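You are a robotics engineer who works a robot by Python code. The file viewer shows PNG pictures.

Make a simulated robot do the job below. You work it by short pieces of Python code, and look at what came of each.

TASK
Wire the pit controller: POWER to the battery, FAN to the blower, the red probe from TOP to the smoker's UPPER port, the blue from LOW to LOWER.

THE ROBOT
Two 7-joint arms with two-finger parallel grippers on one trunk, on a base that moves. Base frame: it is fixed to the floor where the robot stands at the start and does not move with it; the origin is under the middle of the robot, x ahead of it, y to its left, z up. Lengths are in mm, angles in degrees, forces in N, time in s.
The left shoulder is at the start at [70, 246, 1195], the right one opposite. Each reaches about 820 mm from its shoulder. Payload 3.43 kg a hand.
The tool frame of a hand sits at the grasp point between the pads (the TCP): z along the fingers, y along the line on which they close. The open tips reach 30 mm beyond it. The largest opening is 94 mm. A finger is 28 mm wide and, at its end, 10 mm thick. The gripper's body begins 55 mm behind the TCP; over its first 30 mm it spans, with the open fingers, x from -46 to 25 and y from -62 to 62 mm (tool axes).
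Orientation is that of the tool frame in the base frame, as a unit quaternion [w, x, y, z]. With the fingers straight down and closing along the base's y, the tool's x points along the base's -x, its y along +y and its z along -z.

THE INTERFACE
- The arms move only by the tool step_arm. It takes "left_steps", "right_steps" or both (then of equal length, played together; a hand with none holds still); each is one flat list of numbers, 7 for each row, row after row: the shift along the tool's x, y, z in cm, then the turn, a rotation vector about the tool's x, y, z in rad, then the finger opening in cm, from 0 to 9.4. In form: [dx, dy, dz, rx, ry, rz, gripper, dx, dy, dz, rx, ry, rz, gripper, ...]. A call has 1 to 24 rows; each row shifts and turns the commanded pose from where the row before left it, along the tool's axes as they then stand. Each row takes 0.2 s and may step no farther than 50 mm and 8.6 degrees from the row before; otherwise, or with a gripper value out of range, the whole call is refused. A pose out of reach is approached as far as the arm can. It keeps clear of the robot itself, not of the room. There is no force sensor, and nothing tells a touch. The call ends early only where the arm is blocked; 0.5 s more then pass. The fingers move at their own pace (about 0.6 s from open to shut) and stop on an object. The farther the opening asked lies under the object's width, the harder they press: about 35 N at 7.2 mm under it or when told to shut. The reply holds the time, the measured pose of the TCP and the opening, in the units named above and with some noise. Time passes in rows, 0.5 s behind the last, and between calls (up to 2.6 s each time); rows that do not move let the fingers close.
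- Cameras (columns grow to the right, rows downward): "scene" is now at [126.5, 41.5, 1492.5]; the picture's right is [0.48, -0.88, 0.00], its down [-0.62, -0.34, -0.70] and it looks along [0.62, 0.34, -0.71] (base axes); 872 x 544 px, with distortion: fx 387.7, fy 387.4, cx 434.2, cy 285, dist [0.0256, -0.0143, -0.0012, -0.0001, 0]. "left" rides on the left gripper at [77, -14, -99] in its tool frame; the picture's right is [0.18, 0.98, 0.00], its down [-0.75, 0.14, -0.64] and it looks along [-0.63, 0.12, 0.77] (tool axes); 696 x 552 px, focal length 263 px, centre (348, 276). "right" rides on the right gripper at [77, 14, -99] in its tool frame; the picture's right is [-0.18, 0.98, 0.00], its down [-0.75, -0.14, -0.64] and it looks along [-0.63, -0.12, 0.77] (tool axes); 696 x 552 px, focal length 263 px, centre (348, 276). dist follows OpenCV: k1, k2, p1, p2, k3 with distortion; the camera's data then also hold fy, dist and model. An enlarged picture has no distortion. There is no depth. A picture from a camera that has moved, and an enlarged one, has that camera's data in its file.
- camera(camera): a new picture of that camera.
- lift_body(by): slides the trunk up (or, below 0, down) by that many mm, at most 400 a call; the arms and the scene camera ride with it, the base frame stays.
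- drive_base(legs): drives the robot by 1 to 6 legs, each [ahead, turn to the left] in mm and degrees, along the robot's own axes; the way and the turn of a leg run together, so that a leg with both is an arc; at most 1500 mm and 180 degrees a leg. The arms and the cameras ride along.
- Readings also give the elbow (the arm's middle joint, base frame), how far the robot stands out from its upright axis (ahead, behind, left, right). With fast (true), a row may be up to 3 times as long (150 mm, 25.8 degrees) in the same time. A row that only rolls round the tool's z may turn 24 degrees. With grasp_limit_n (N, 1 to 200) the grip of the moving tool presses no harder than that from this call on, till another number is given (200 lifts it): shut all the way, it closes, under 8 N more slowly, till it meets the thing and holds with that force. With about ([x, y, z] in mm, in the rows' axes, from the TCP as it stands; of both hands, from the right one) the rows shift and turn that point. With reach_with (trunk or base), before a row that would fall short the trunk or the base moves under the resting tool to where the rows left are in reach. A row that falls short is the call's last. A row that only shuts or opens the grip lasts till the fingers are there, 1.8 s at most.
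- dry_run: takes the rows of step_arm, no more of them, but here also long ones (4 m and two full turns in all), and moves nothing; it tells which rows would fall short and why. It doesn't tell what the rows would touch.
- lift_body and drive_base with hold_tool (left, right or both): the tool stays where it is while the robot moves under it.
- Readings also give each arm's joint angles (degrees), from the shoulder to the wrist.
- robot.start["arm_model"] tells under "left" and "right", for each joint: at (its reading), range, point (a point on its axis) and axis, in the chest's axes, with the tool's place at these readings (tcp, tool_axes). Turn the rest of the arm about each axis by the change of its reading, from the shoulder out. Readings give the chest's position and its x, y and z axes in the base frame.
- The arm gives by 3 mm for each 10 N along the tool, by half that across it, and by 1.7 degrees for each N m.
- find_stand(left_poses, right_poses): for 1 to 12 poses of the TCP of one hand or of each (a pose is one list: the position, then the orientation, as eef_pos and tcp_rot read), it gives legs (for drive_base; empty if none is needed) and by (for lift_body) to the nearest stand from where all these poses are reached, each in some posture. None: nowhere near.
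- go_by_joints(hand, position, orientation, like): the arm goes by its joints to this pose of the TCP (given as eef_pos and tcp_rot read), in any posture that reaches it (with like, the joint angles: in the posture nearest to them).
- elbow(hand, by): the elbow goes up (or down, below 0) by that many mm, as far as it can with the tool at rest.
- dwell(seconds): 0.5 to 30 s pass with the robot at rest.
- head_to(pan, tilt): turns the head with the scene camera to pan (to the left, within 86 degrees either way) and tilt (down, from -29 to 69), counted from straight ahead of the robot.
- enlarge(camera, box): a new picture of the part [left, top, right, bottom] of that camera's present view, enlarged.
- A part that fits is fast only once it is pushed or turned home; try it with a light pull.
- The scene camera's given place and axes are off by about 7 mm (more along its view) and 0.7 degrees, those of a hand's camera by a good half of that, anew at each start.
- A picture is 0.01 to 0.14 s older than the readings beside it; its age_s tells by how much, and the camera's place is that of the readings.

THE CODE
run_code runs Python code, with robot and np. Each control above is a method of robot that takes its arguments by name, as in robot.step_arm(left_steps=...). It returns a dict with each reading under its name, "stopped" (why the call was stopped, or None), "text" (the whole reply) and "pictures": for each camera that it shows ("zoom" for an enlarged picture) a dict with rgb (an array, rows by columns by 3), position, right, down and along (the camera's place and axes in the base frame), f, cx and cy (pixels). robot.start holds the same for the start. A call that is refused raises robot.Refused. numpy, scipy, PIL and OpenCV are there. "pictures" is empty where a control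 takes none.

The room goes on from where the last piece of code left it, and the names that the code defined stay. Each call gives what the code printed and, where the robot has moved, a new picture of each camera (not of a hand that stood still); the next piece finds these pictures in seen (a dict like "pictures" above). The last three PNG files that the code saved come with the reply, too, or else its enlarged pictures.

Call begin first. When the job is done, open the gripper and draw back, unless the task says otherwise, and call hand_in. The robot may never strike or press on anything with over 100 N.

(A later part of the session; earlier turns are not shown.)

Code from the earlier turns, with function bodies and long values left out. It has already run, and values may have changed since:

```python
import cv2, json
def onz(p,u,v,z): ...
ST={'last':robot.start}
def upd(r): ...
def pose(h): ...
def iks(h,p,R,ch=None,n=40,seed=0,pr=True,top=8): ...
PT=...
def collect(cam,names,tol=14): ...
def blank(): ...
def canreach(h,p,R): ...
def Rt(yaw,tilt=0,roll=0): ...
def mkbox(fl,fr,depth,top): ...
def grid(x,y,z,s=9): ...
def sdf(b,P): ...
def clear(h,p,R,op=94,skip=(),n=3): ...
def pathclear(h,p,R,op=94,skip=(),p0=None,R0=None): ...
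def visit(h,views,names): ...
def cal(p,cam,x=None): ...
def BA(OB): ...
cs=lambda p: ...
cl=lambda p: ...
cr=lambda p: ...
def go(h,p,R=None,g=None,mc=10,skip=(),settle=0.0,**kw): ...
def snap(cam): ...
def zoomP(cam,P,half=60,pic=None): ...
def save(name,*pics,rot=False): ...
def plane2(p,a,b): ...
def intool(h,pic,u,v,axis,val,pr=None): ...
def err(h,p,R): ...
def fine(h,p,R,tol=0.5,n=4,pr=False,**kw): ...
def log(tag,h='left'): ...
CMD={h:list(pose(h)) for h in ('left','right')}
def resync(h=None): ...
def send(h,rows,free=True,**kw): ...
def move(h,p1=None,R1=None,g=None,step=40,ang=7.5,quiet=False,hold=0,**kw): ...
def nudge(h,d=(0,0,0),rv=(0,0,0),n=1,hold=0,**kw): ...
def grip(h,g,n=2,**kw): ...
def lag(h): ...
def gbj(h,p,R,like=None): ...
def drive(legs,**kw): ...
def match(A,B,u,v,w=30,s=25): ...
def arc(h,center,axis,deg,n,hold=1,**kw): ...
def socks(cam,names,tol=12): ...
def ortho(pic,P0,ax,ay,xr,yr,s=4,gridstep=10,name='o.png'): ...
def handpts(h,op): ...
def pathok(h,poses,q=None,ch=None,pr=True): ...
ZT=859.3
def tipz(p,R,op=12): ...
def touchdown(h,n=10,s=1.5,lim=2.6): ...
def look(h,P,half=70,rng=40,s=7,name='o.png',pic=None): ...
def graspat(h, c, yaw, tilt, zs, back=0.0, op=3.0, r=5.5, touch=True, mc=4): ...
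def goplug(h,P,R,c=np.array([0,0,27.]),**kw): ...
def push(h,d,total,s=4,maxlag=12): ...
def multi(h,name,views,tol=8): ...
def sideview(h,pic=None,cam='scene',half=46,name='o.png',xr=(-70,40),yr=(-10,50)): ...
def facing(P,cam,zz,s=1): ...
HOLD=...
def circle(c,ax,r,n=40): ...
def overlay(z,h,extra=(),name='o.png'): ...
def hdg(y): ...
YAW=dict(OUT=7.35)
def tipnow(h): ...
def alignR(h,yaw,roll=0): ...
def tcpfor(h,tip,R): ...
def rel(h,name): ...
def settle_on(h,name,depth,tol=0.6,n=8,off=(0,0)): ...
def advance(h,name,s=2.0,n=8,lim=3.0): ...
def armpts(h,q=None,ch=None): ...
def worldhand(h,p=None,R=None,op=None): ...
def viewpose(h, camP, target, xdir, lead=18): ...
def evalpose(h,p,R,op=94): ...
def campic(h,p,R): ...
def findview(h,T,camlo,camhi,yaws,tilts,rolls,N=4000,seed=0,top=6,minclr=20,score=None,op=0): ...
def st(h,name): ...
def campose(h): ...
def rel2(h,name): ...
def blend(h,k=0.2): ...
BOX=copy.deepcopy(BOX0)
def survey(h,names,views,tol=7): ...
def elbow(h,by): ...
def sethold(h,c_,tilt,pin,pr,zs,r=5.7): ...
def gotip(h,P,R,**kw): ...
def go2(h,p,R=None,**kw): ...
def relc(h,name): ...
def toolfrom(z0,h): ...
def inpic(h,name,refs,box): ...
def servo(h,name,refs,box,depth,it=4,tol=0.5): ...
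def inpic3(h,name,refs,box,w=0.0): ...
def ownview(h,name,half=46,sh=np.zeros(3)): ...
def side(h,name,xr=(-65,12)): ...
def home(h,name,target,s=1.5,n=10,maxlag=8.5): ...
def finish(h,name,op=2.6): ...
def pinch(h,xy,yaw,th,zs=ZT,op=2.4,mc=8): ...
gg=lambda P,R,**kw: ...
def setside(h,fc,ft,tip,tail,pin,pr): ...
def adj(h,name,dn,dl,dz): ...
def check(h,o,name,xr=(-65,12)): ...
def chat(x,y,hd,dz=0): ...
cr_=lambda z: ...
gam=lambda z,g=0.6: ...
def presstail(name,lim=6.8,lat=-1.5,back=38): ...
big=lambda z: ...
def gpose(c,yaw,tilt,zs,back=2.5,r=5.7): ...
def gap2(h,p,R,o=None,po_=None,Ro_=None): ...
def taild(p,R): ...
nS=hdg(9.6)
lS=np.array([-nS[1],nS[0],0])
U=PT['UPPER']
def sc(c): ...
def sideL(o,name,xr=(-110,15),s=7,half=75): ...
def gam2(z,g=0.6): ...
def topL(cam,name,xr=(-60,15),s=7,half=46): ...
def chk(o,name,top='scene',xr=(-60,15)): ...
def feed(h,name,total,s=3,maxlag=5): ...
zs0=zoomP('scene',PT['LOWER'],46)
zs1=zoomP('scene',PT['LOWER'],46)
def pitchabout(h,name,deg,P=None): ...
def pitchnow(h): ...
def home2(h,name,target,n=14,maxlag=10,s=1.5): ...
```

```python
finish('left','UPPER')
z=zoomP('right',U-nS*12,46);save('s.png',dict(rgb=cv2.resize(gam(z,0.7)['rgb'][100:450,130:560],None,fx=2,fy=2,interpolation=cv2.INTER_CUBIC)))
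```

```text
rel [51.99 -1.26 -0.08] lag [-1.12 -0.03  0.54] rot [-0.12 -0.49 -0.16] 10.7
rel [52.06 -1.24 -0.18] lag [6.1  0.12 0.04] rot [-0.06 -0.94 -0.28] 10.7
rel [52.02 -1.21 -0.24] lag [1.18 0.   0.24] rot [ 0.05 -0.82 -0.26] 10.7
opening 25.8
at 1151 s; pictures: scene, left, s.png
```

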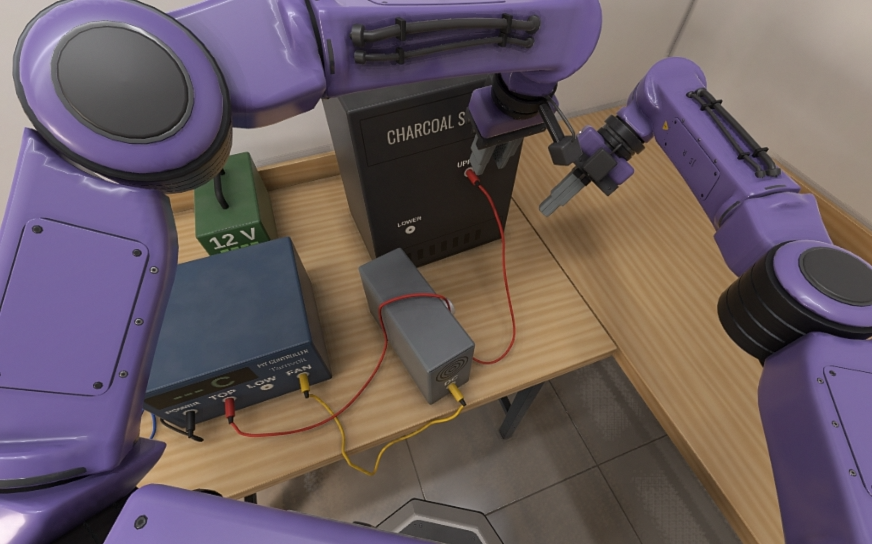

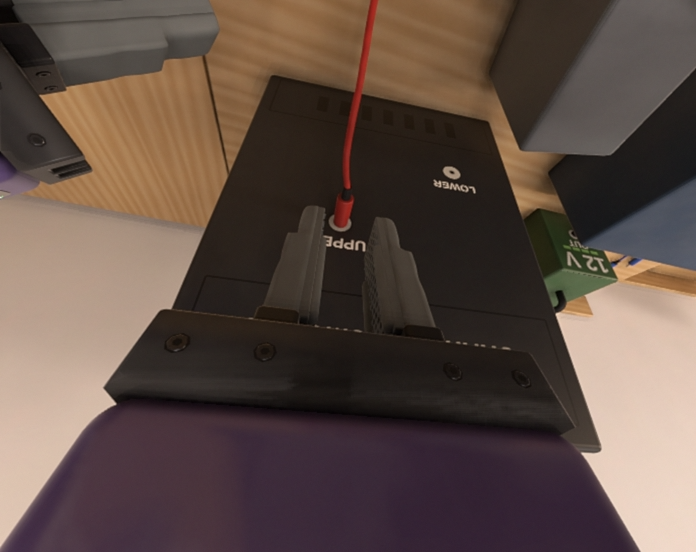

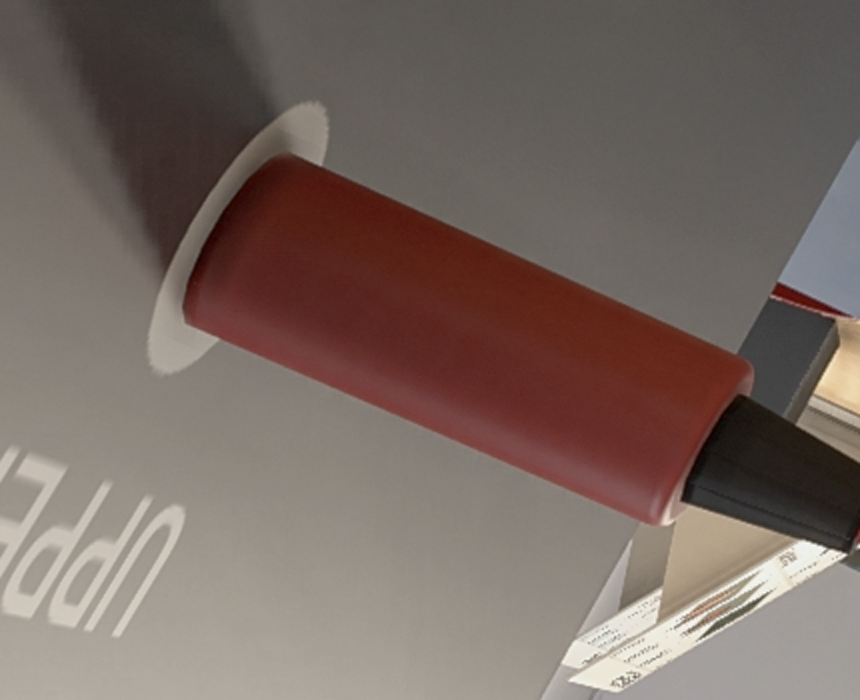

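```python
BOX['upplug']=dict(c=U-nS*22,R=np.column_stack([nS,lS,[0,0,1]]),h=np.array([22,7,7.]))
go2('right',[640,-400,1080],Rt(120,28,-15),step=25)
go2('right',[470,-480,1120],Rt(80,20))
go2('left',[650,-150,1200],Rt(5,18),step=25)
go2('left',[640,150,1130],Rt(0,15))
print(elbow('left',-70)['left_joint angles'])
q=np.array(ST['last']['left_joint angles'])
for (x,y,hd) in ((190,46,6),(190,46,15),(250,55,6),(250,55,15)):
    print(x,y,hd)
    ch=chat(x,y,hd)
    for c,yw in (((928,485),15),((890,513),20)):
        p,R=gpose(c,yw,20,ZT);o=iks('left',p,R,ch=ch,n=10,top=1)
```

```text
right [ 641.6 -401.4 1076.6] z [-0.04, 0.523, -0.852] y [-0.836, -0.484, -0.258] open 0.0 J [96.0, 38.0, 87.0, 58.0, -14.0, -119.0, -85.0] elb [317.0, -448.0, 1222.0]
right [ 470.8 -480.9 1122.8] z [0.059, 0.337, -0.94] y [-0.985, 0.172, 0.0] open 0.0 J [115.0, 75.0, 77.0, 96.0, -21.0, -121.0, -39.0] elb [131.0, -499.0, 1234.0]
left [ 649.6 -150.5 1199.6] z [0.313, 0.029, -0.949] y [-0.085, 0.996, 0.002] open 25.8 J [140.0, 8.0, 62.0, 86.0, -27.0, -98.0, 122.0] elb [542.0, 174.0, 1409.0]
left [ 639.   148.7 1131.4] z [0.258, 0.002, -0.966] y [-0.002, 1.0, 0.002] open 25.8 J [156.0, 76.0, 48.0, 138.0, -42.0, -114.0, 118.0] elb [514.0, 472.0, 1274.0]
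left [ 638.9  148.6 1131.6] z [0.258, 0.0, -0.966] y [-0.002, 1.0, -0.0] open 25.8 J [87.0, 78.0, 119.0, 138.0, -36.0, -134.0, 132.0] elb [546.0, 462.0, 1206.0]
[86.8, 78.0, 118.9, 138.2, -36.3, -134.4, 132.3]
190 46 6
[79.0, 3.0, -85.0, 17.0, -107.0, 69.0, 154.0] marg 15 elb [ 510.  369. 1138.]
190 46 15
250 55 6
[87.0, 34.0, 69.0, 48.0, -68.0, -62.0, 42.0] marg 46 elb [ 532.  470. 1170.]
[85.0, 45.0, 75.0, 61.0, -78.0, -65.0, 53.0] marg 59 elb [ 497.  512. 1170.]
250 55 15
[88.0, -18.0, -63.0, 43.0, -119.0, 60.0, 144.0] marg 5 elb [ 544.  320. 1173.]
at 1161 s; pictures: scene, right, left
```

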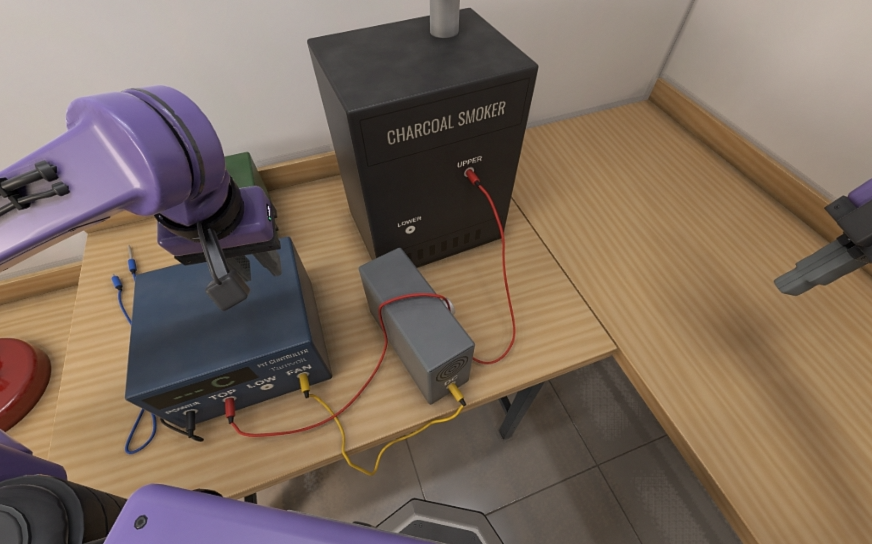

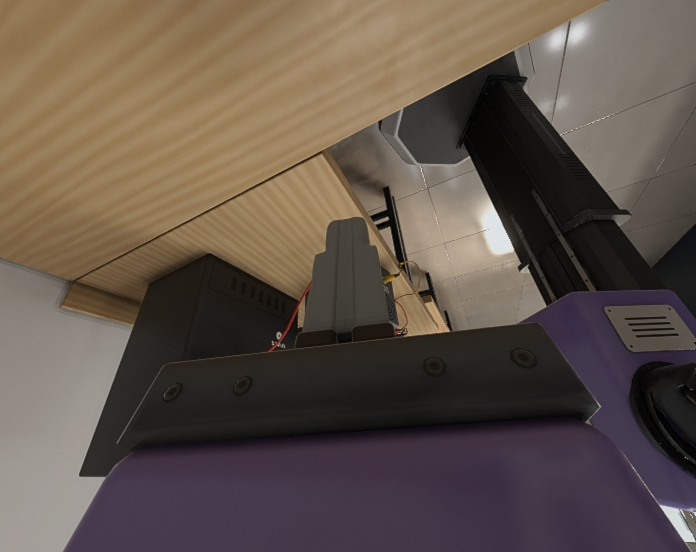

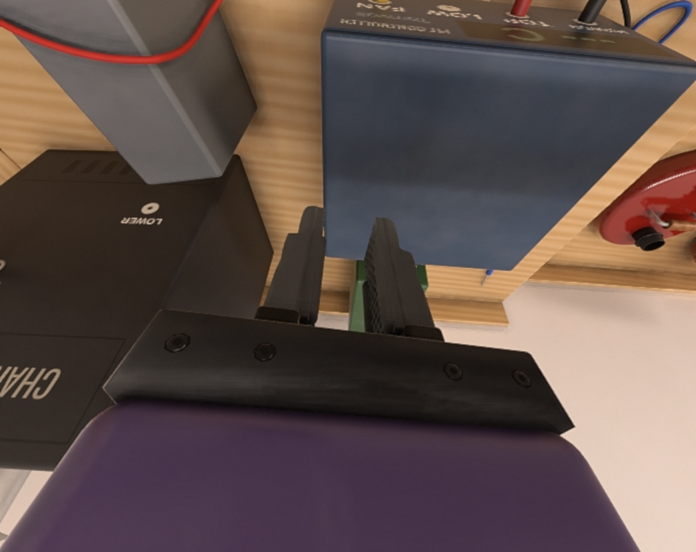

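```python
go2('right',[590,-440,1140],Rt(75,15))
print(pathok('right',[pose('right')],ch=chat(250,52,6)))
drive([[0,29.8],[60,0]],hold_tool='right')
```

```text
right [ 591.5 -438.4 1140.2] z [0.065, 0.248, -0.967] y [-0.966, 0.257, 0.001] open 0.0 J [113.0, 51.0, 77.0, 78.0, -25.0, -114.0, -33.0] elb [245.0, -477.0, 1272.0]
[ 591.5 -438.4 1140.2] [121.0, 115.0, 91.0, 112.0, -6.0, -159.0, 5.0] 5
True
base [252.9, 50.8, 5.9] None
left [ 589.8  362.4 1132.2] z [0.223, 0.127, -0.967] y [-0.495, 0.869, -0.0] open 25.8 J [87.0, 78.0, 119.0, 138.0, -36.0, -135.0, 133.0] elb [355.0, 589.0, 1202.0]
right [ 593.3 -437.5 1140.7] z [0.066, 0.249, -0.966] y [-0.967, 0.253, -0.001] open 0.0 J [119.0, 114.0, 92.0, 112.0, -8.0, -156.0, 2.0] elb [294.0, -471.0, 1155.0]
at 1170 s; pictures: scene, right, left
```

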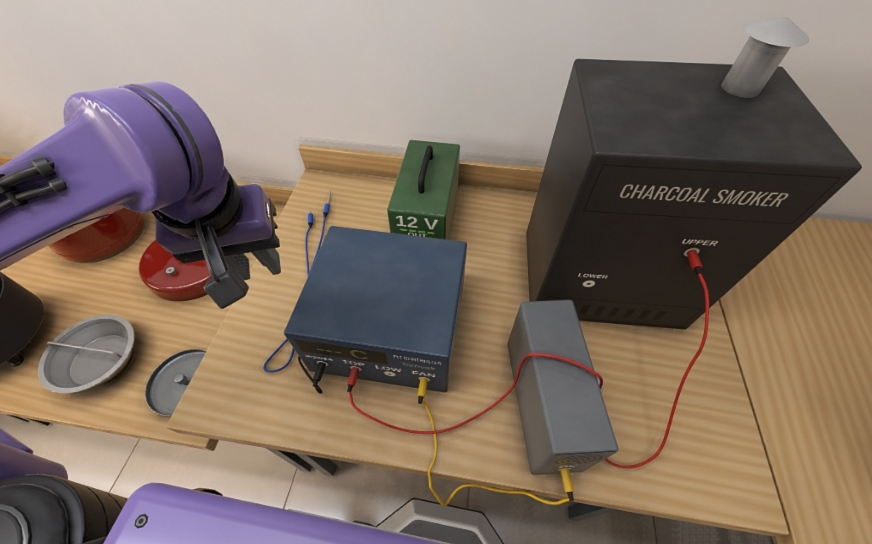

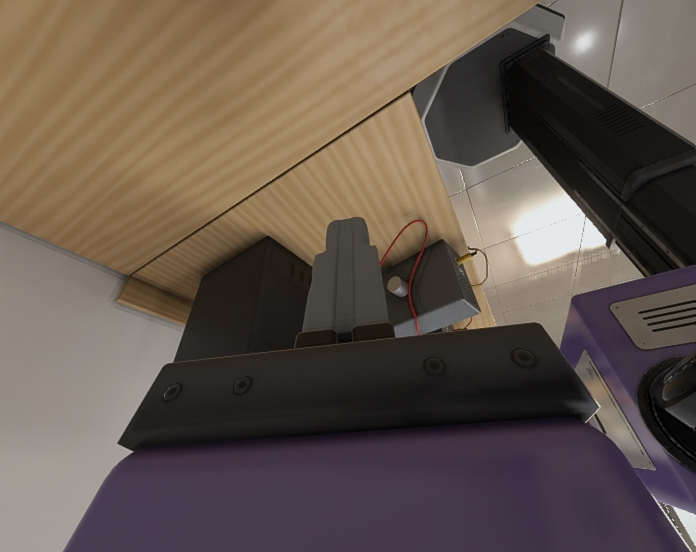

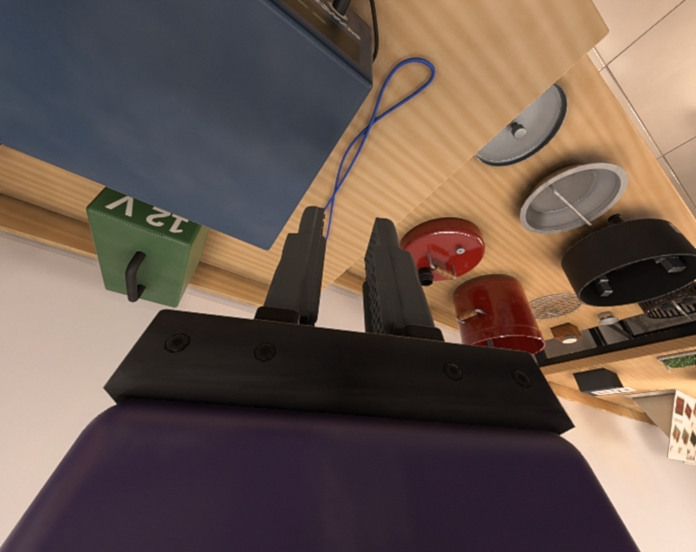

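```python
go('left',[780,480,1090],Rt(20,10))
print(elbow('left',50)['left_joint angles'])
go('left',[905,495,965],Rt(15,10),g=6.0,settle=0.8)
pic=snap('left')
im=look('left',[925,495,ZT+5.7],half=110,rng=70,s=6,pic=pic)
```

```text
left [ 780.7  480.1 1090.4] z [0.16, 0.057, -0.985] y [-0.342, 0.94, -0.002] open 25.8 J [79.0, 59.0, 119.0, 88.0, -58.0, -127.0, 84.0] elb [442.0, 554.0, 1172.0]
left [ 780.7  480.9 1090.2] z [0.163, 0.061, -0.985] y [-0.34, 0.94, 0.002] open 25.8 J [100.0, 62.0, 91.0, 88.0, -55.0, -112.0, 77.0] elb [429.0, 557.0, 1217.0]
[100.0, 61.6, 90.7, 87.6, -55.3, -112.4, 76.7]
left [905.7 495.7 960.6] z [0.17, 0.048, -0.984] y [-0.255, 0.967, 0.003] open 59.8 J [87.0, 33.0, 88.0, 39.0, -65.0, -90.0, 42.0] elb [538.0, 461.0, 1174.0]
at 1176 s; pictures: scene, left, o.png
```

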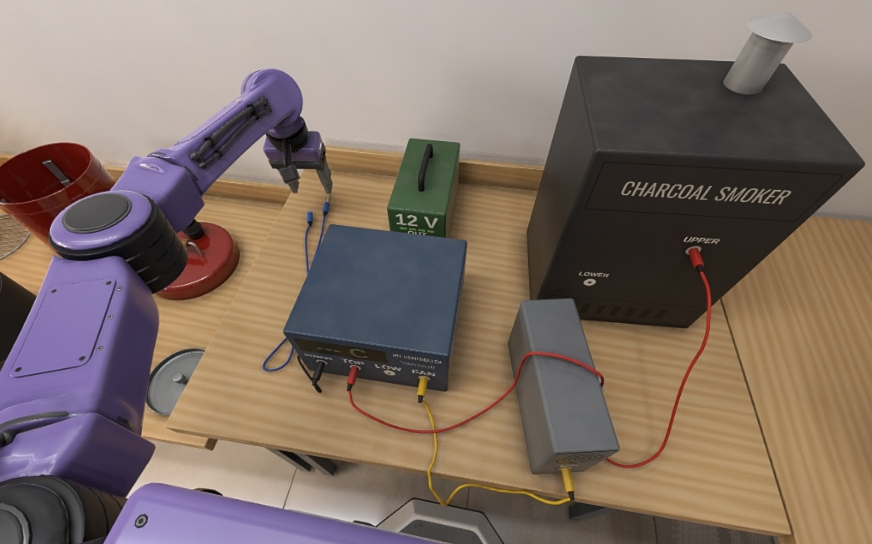

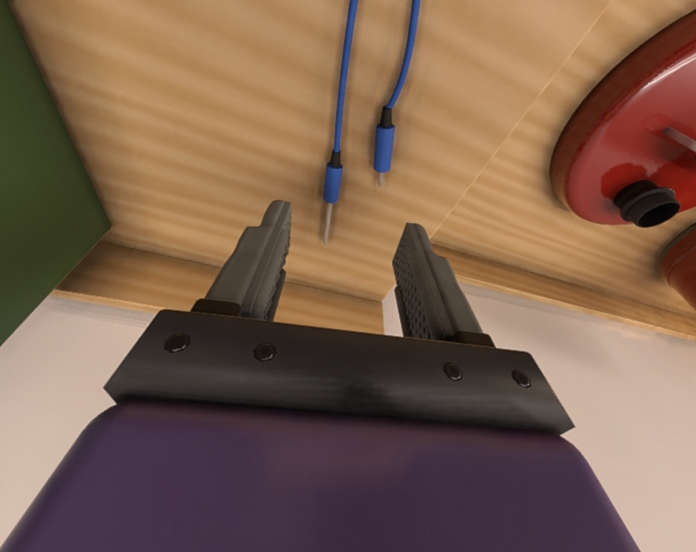

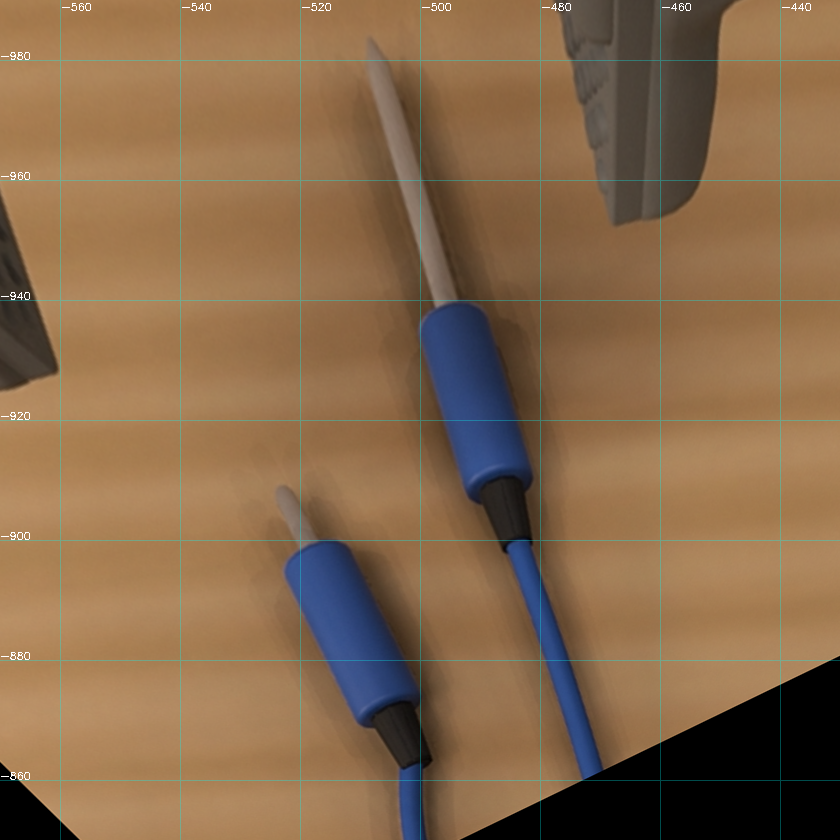

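```python
c_,f_=graspat('left',(922.4,490.7),16.2,15,ZT,back=1.5,op=2.0,r=5.7)
nudge('left',(0,0,25),n=4,hold=1);nudge('left',(-20,0,70),n=4,hold=1)
path=[(np.array([820,470,1100.]),Rt(0,15)),(np.array([720,400,1180.]),Rt(-40,15)),(np.array([690,260,1120.]),Rt(-70,15))]
print(pathok('left',path))
for p_,R_ in path: go('left',p_,R_,step=15)
upd(robot.dwell(seconds=0.5))
ps=snap('scene');save('s.png',zoomP('scene',[700,380,950],100,ps))
```

```text
clear [(46.8, 'cam', 'ctl'), (79.6, 'body', 'table'), (87.1, 'body', 'ctl')]
left [912.8 487.5 919.8] z [0.252, 0.075, -0.965] y [-0.276, 0.961, 0.003] open 19.3 J [82.0, 34.0, 88.0, 44.0, -73.0, -79.0, 44.0] elb [530.0, 465.0, 1152.0]
touch [915.  486.3 891.7] tipz 859.05 lag [-1.23  1.86 -3.1 ]
opening 10.6
pos [915.1 486.  891.7] lag [-1.33  2.16 -0.3 ] [-0.16  0.02  0.26] open 10.6
[ 820.  470. 1100.] [103.0, 57.0, 87.0, 81.0, -57.0, -102.0, 50.0] 60
[ 720.  400. 1180.] [111.0, 67.0, 93.0, 101.0, -35.0, -117.0, 31.0] 43
[ 690.  260. 1120.] [102.0, 57.0, 96.0, 113.0, -40.0, -106.0, 16.0] 31
True
left [ 820.7  470.  1100.7] z [0.256, 0.002, -0.967] y [-0.002, 1.0, 0.002] open 10.6 J [106.0, 56.0, 83.0, 81.0, -56.0, -101.0, 50.0] elb [452.0, 547.0, 1235.0]
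left [ 722.5  400.9 1180.3] z [0.194, -0.163, -0.967] y [0.641, 0.767, -0.001] open 10.6 J [116.0, 66.0, 87.0, 100.0, -35.0, -115.0, 29.0] elb [399.0, 569.0, 1254.0]
left [ 691.3  260.9 1121.7] z [0.09, -0.249, -0.964] y [0.939, 0.343, -0.001] open 10.6 J [110.0, 57.0, 87.0, 113.0, -38.0, -101.0, 12.0] elb [444.0, 547.0, 1249.0]
at 1195 s; pictures: scene, left, s.png
```

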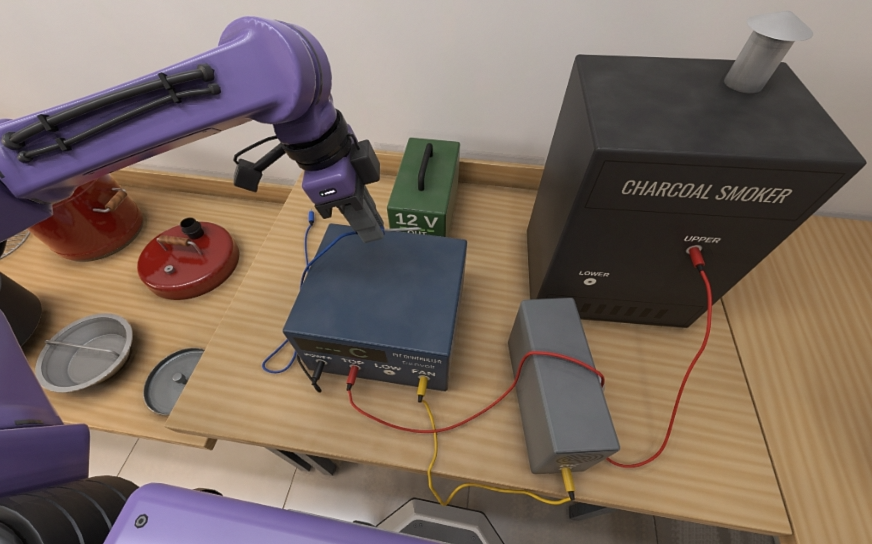

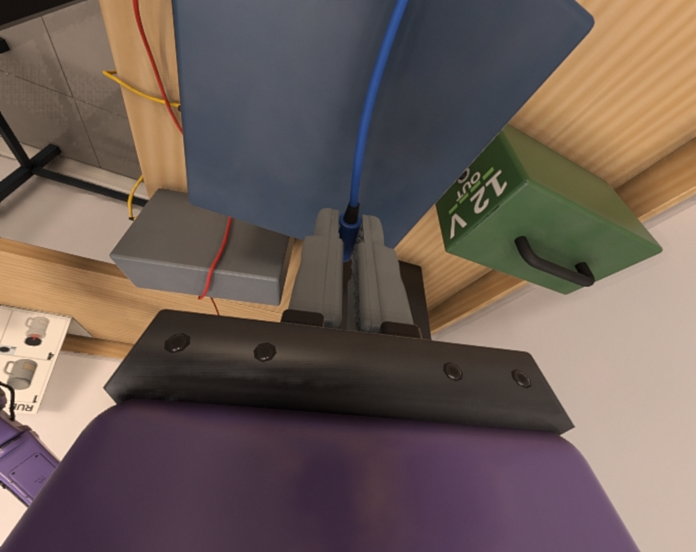

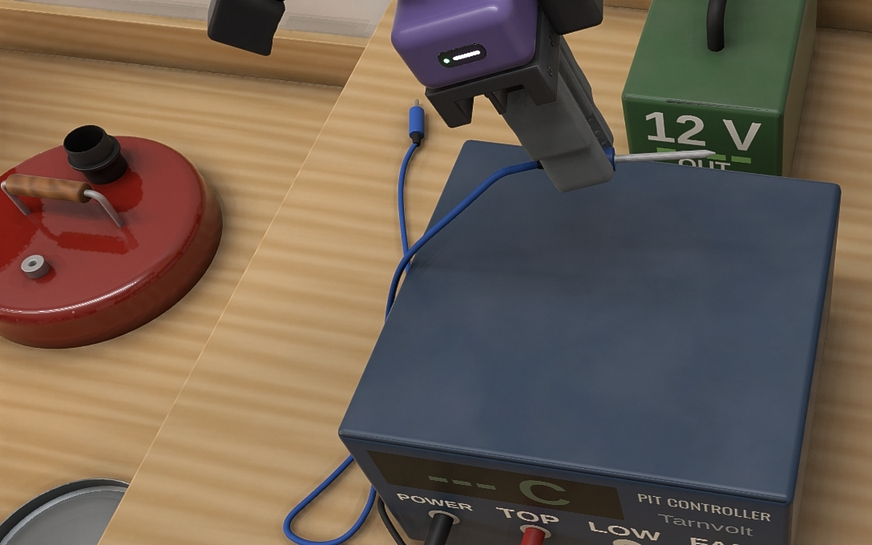

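```python
Rp=Rt(-68,15);Pp=np.array([695,228,1000.5+5.7])
goplug('left',Pp+[0,0,20],Rp,c=c_,step=15)
move('left',Pp-Rp@c_+[0,0,3],step=6,hold=2,quiet=True)
lg=touchdown('left',lim=1.5);nudge('left',(0,0,-lg[2]-0.2),hold=1,free=False)
grip('left',2.2,3)
nudge('left',(0,0,40),n=5);nudge('left',(0,0,50),n=2,hold=2)
ps=snap('scene');za=zoomP('scene',[700,300,980],80,ps)
go('left',[800,450,1110],Rt(0,12))
go('left',[872,505,965],Rt(25,12),g=3.0,settle=0.8)
pic=snap('left')
im=look('left',[884,511,ZT+5.7],half=80,rng=50,s=7,pic=pic);save('s.png',za)
```

```text
left [ 689.2  233.2 1052.7] z [0.096, -0.241, -0.966] y [0.927, 0.375, -0.002] open 10.6 J [104.0, 54.0, 82.0, 117.0, -51.0, -89.0, 14.0] elb [460.0, 539.0, 1232.0]
touch [ 690.9  234.  1031.7] tipz 999.09 lag [-1.07  0.44 -2.98]
opening 21.8
left [ 799.5  448.2 1109. ] z [0.207, -0.004, -0.978] y [0.0, 1.0, -0.004] open 21.8 J [118.0, 56.0, 68.0, 86.0, -49.0, -98.0, 51.0] elb [441.0, 544.0, 1275.0]
left [872.6 504.7 964.3] z [0.19, 0.091, -0.978] y [-0.424, 0.906, 0.002] open 29.3 J [99.0, 42.0, 64.0, 58.0, -58.0, -79.0, 56.0] elb [508.0, 500.0, 1220.0]
at 1210 s; pictures: scene, left, o.png, s.png
```

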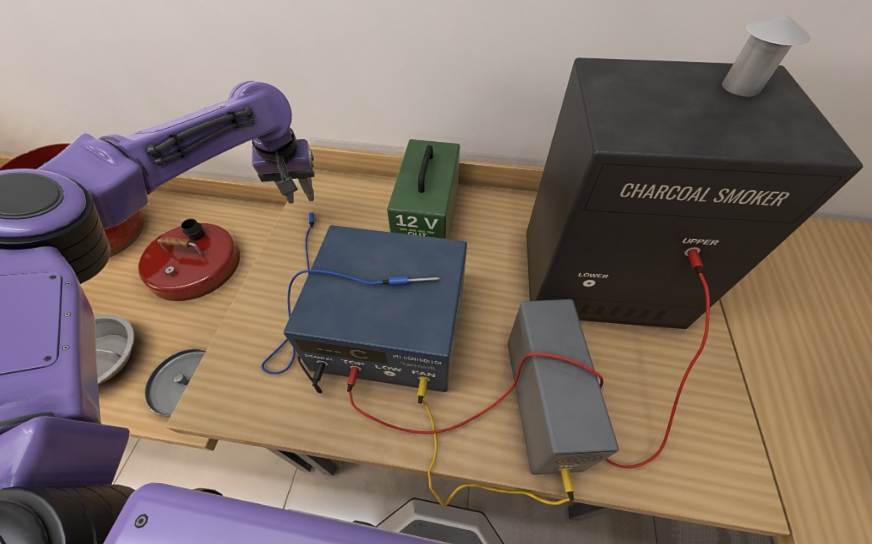

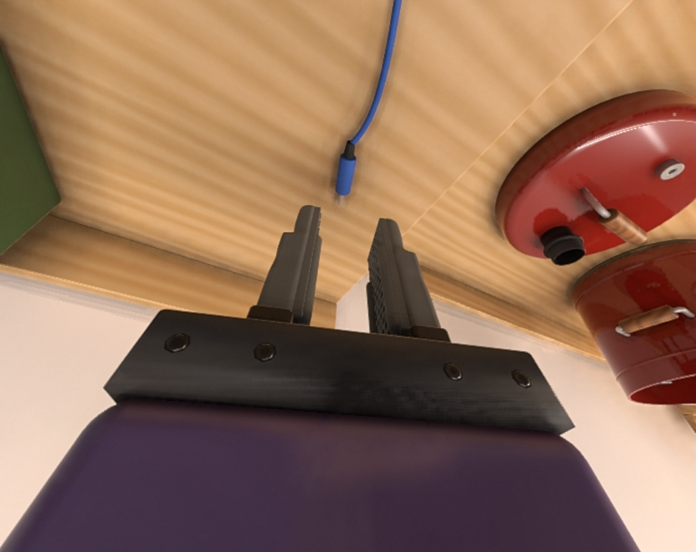

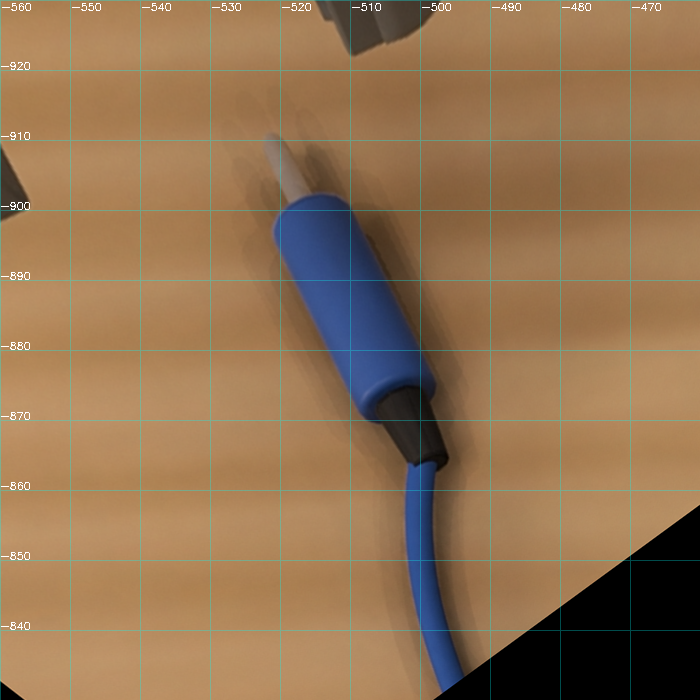

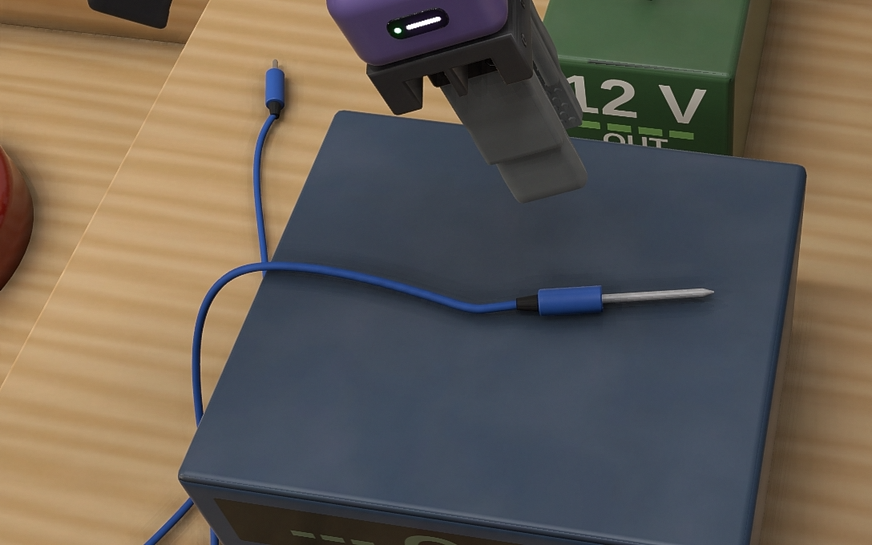

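```python
c_,f_=graspat('left',(885.2,509.5),25.4,19,ZT,back=3.5,op=2.4,r=5.7)
sethold('left',c_,19,13.5,1.75,ZT)
nudge('left',(0,0,25),n=4,hold=1);nudge('left',(-20,0,70),n=4,hold=1)
path=[(np.array([780,500,1130.]),Rt(5,19)),(np.array([680,470,1300.]),Rt(-30,25))]
print(pathok('left',path))
for p_,R_ in path: go('left',p_,R_,step=15)
upd(robot.dwell(seconds=0.8))
ps=snap('scene');save('s.png',zoomP('scene',[650,400,1000],110,ps))
```

```text
clear [(36.5, 'cam', 'ctl'), (59.4, 'body', 'ctl'), (77.1, 'body', 'table')]
left [876.5 502.5 924.5] z [0.294, 0.141, -0.945] y [-0.428, 0.904, 0.002] open 23.4 J [98.0, 44.0, 60.0, 64.0, -69.0, -65.0, 59.0] elb [505.0, 506.0, 1212.0]
touch [875.1 505.4 893. ] tipz 860.08 lag [-1.2  -1.07 -2.34]
opening 10.8
pos [874.8 505.9 893.9] lag [-0.9  -1.57 -1.2 ] [-0.05  0.11 -0.27] open 10.8
{'tip': array([-26.63,   0.  ,  39.76]), 'ax': array([-0.95,  0.  ,  0.33]), 'pin': 13.5, 'pr': 1.75}
[ 780.  500. 1130.] [120.0, 67.0, 69.0, 92.0, -57.0, -95.0, 52.0] 50
[ 680.  470. 1300.] [138.0, 74.0, 80.0, 96.0, -25.0, -122.0, 34.0] 32
True
left [ 779.8  501.  1129.2] z [0.328, 0.028, -0.944] y [-0.087, 0.996, -0.001] open 10.7 J [122.0, 66.0, 68.0, 92.0, -56.0, -95.0, 52.0] elb [391.0, 569.0, 1262.0]
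left [ 680.1  471.6 1298.9] z [0.364, -0.218, -0.905] y [0.5, 0.866, -0.008] open 10.7 J [138.0, 73.0, 80.0, 95.0, -24.0, -123.0, 34.0] elb [345.0, 580.0, 1275.0]
at 1229 s; pictures: scene, left, s.png
```

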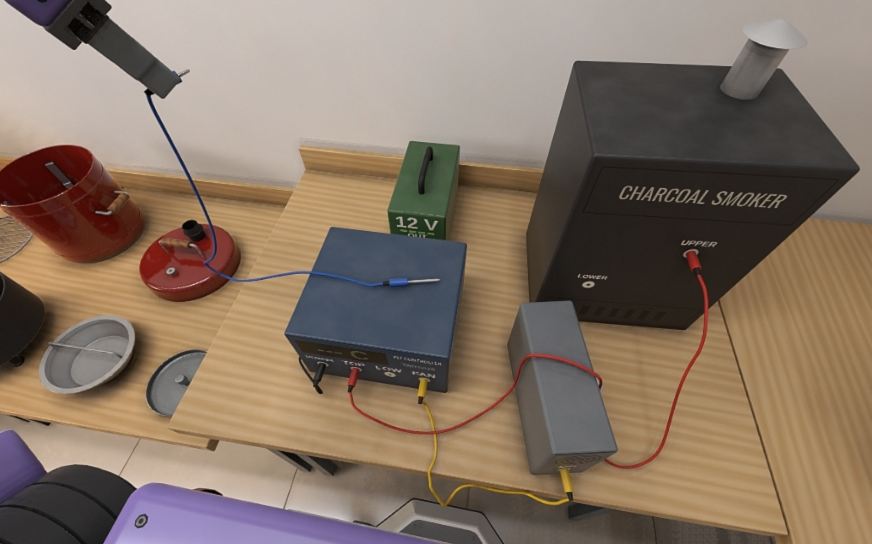

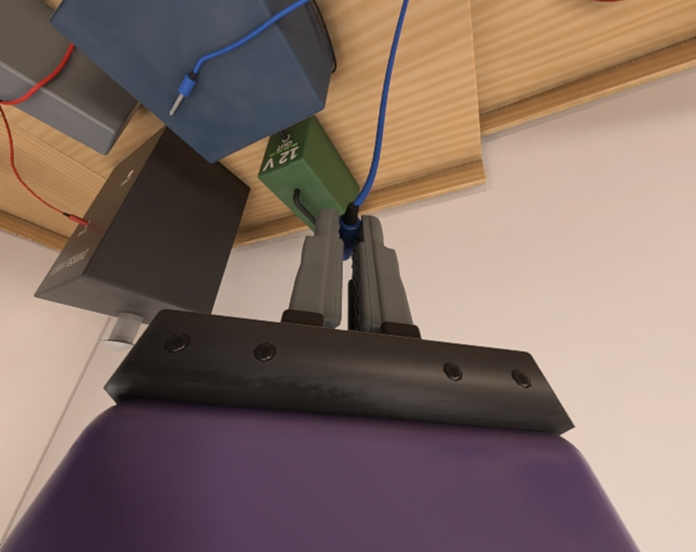

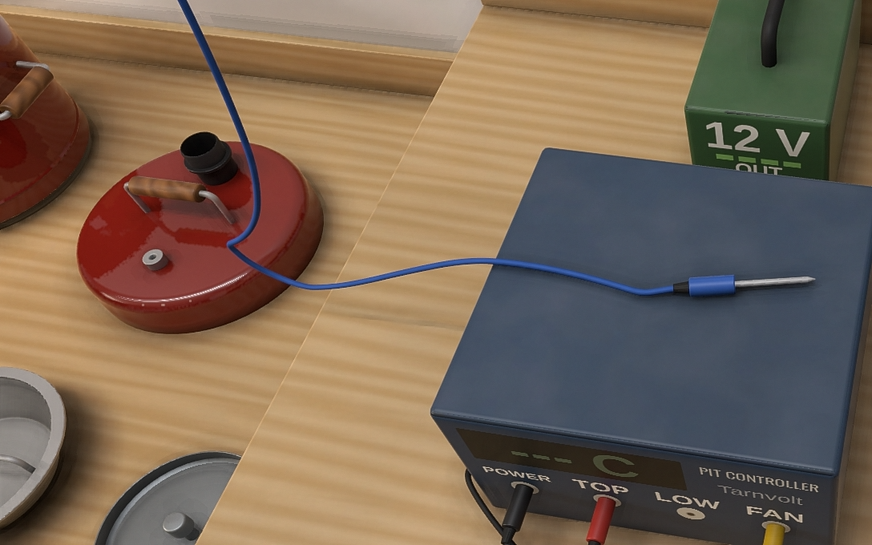

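```python
drive([[-150,0]],hold_tool='left')
P=np.array([600,300,1200.]);cpos=snap('scene')['position']
R=facing(P,cpos,[0.3,-1,-0.7]);print(pathok('left',[(P-R@[0,0,27],R)]),pathclear('left',P-R@[0,0,27],R,12))
goplug('left',P,R,settle=1.0,step=15)
im,z=sideview('left')
```

```text
base [103.4, 37.8, 5.8] None
left [ 684.9  471.8 1298.4] z [0.368, -0.216, -0.904] y [0.501, 0.865, -0.003] open 10.7 J [125.0, 46.0, 79.0, 53.0, -30.0, -114.0, 13.0] elb [316.0, 496.0, 1318.0]
right [ 451.1 -451.7 1141.3] z [0.066, 0.249, -0.966] y [-0.968, 0.252, -0.001] open 0.0 J [120.0, 114.0, 92.0, 112.0, -8.0, -156.0, 2.0] elb [151.0, -485.0, 1150.0]
[ 595.67  323.   1213.46] [107.0, 69.0, 87.0, 93.0, -6.0, -86.0, 1.0] 51
True (180.3, 'finger', 'ctl')
left [ 596.3  322.  1214.9] z [0.16, -0.854, -0.495] y [0.703, 0.451, -0.551] open 10.7 J [108.0, 69.0, 86.0, 93.0, -5.0, -86.0, 1.0] elb [248.0, 560.0, 1236.0]
view dir in tool [-0.01  1.   -0.01]
at 1238 s; pictures: scene, right, left, o.png
```

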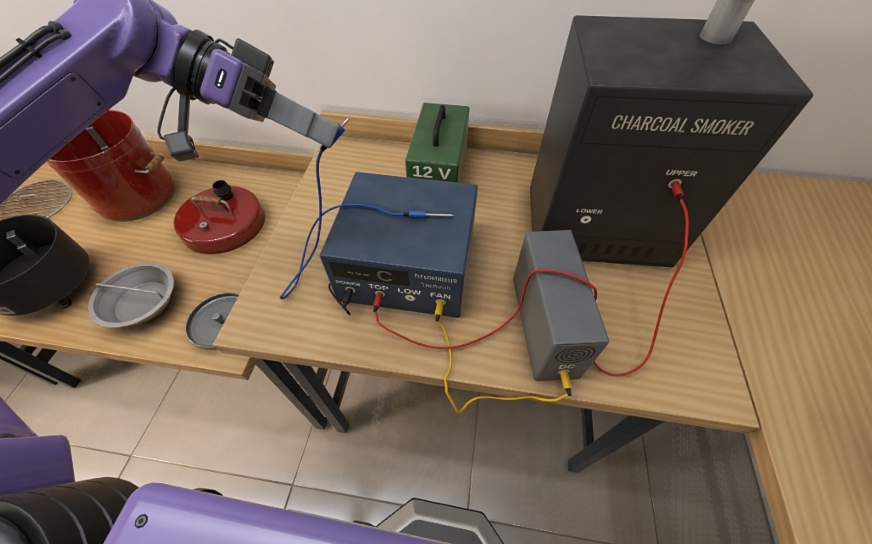

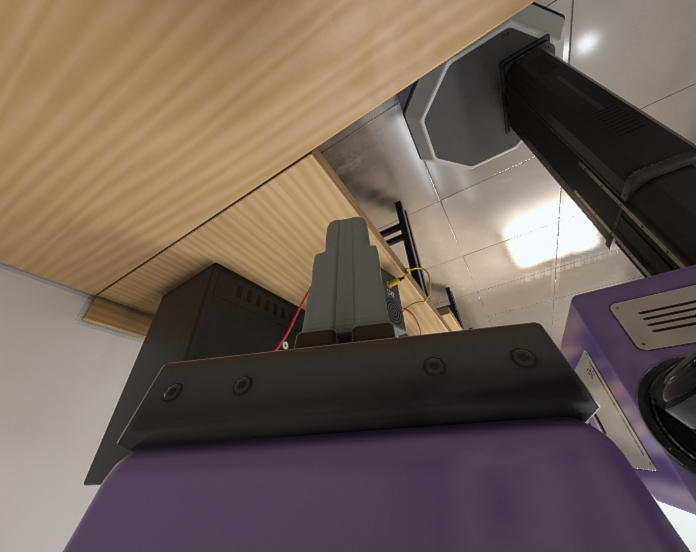

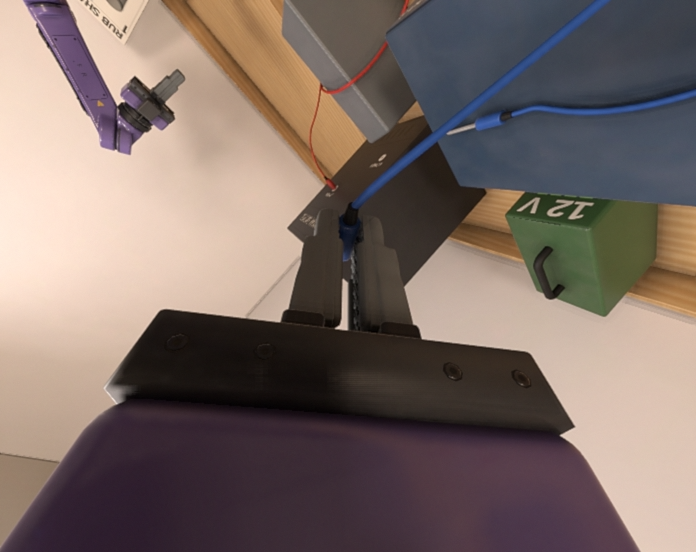

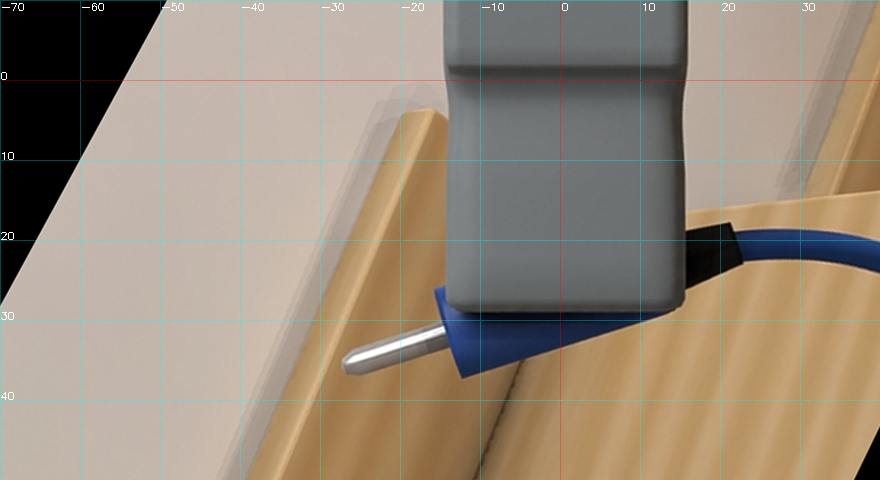

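```python
setside('left',0.65,28.9,(-27.2,36.0),(22.1,20.4),13.7,1.75)
n=hdg(6.15);l=np.array([-n[1],n[0],0]);R=alignR('left',6.15);L=PT['LOW']
path=[(np.array([640,200,1260.]),Rt(-40,25)),(np.array([580,130,1200.]),Rt(-20,20)),(tcpfor('left',L-n*35+[0,-20,130],R),R),(tcpfor('left',L-n*30-l*2,R),R),(tcpfor('left',L+n*14-l*2,R),R)]
print(pathok('left',path),clear('left',*path[-1],12))
for p_,R_ in path[:3]: go2('left',p_,R_,step=15)
upd(robot.dwell(seconds=0.8))
ps=snap('scene');save('s.png',zoomP('scene',[600,280,960],90,ps))
```

```text
{'tip': array([-27.85,   0.  ,  37.1 ]), 'ax': array([-0.95,  0.  ,  0.3 ]), 'pin': 13.7, 'pr': 1.75} 17.558934833804038 51.70928349919384
[ 640.  200. 1260.] [128.0, 37.0, 78.0, 88.0, -34.0, -93.0, 33.0] 42
[ 580.  130. 1200.] [136.0, 30.0, 70.0, 103.0, -40.0, -85.0, 67.0] 34
[ 503.67  183.19 1066.46] [140.0, 35.0, 53.0, 130.0, -59.0, -72.0, 103.0] 14
[508.86 201.74 936.46] [124.0, 32.0, 43.0, 129.0, -88.0, -61.0, 113.0] 15
[552.61 206.45 936.46] [121.0, 31.0, 44.0, 120.0, -84.0, -59.0, 104.0] 24
True [(1.6, 'finger', 'ctl'), (5.7, 'body', 'ctl'), (27.9, 'finger', 'fanplug')]
left [ 638.9  203.7 1260.7] z [0.323, -0.273, -0.906] y [0.642, 0.767, -0.003] open 10.7 J [129.0, 38.0, 78.0, 88.0, -34.0, -93.0, 32.0] elb [330.0, 464.0, 1344.0]
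left [ 579.8  132.  1200.2] z [0.323, -0.119, -0.939] y [0.342, 0.94, -0.001] open 10.7 J [135.0, 30.0, 70.0, 104.0, -40.0, -86.0, 67.0] elb [329.0, 428.0, 1377.0]
left [ 504.8  181.4 1066.1] z [0.299, 0.034, -0.954] y [-0.105, 0.994, 0.002] open 10.7 J [139.0, 36.0, 54.0, 130.0, -59.0, -74.0, 103.0] elb [308.0, 456.0, 1373.0]
at 1247 s; pictures: scene, left, s.png
```

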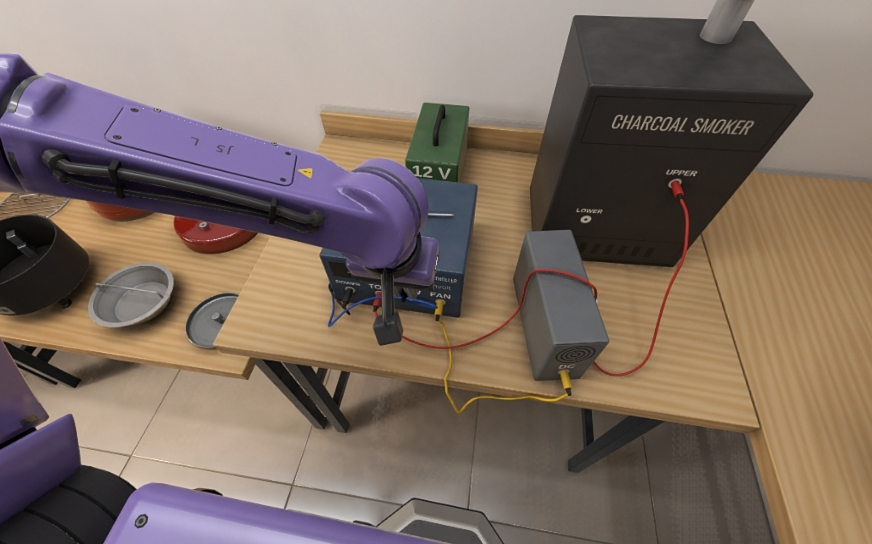

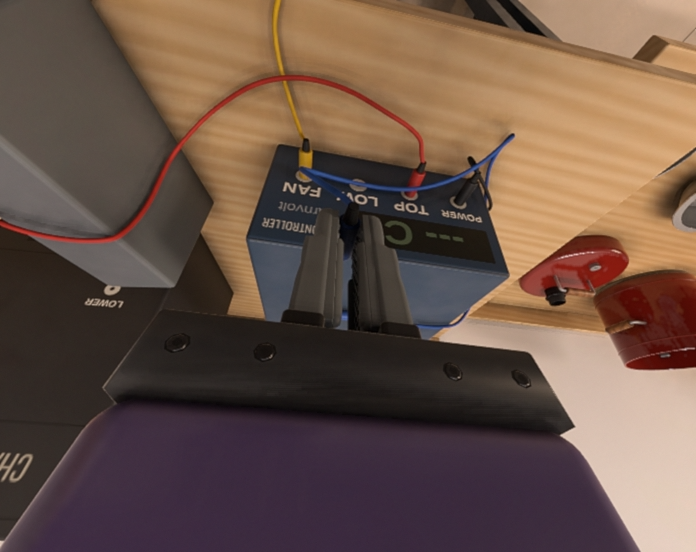

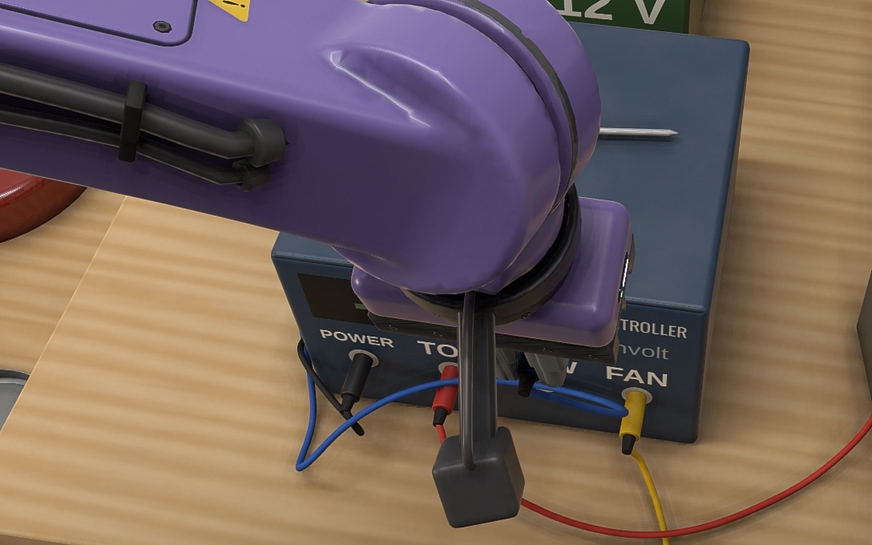

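```python
gotip('left',L-n*55+[0,-5,60],R,step=12)
gotip('left',L-n*35-l*2,R,step=12,settle=0.8)
T=L-n*6
def sc(c):
    d=c-T; return np.linalg.norm(d)+2*abs(d@n+35)+1.5*abs(d[2]-35)
BOX['rcord']=dict(c=np.array([585,25,930.]),R=np.column_stack([hdg(-50),hdg(40),[0,0,1]]),h=np.array([25,55,75.]))
ps=snap('scene');save('s.png',zoomP('scene',[560,150,930],90,ps))
print([onz(ps,*uv,z).round() for uv,z in (((531,273),1003),((522,300),930),((505,328),880),((470,345),864))])
```

```text
left [484.  197.8 998.5] z [0.299, 0.036, -0.954] y [-0.106, 0.994, 0.004] open 10.7 J [134.0, 36.0, 47.0, 135.0, -75.0, -66.0, 110.0] elb [322.0, 461.0, 1351.0]
left [505.5 198.9 938.5] z [0.299, 0.036, -0.954] y [-0.106, 0.994, 0.004] open 10.7 J [124.0, 32.0, 43.0, 130.0, -88.0, -61.0, 113.0] elb [360.0, 445.0, 1321.0]
[array([ 616.,   18., 1003.]), array([613.,  18., 930.]), array([580.,  34., 880.]), array([538.,  87., 864.])]
at 1251 s; pictures: scene, left, s.png
```

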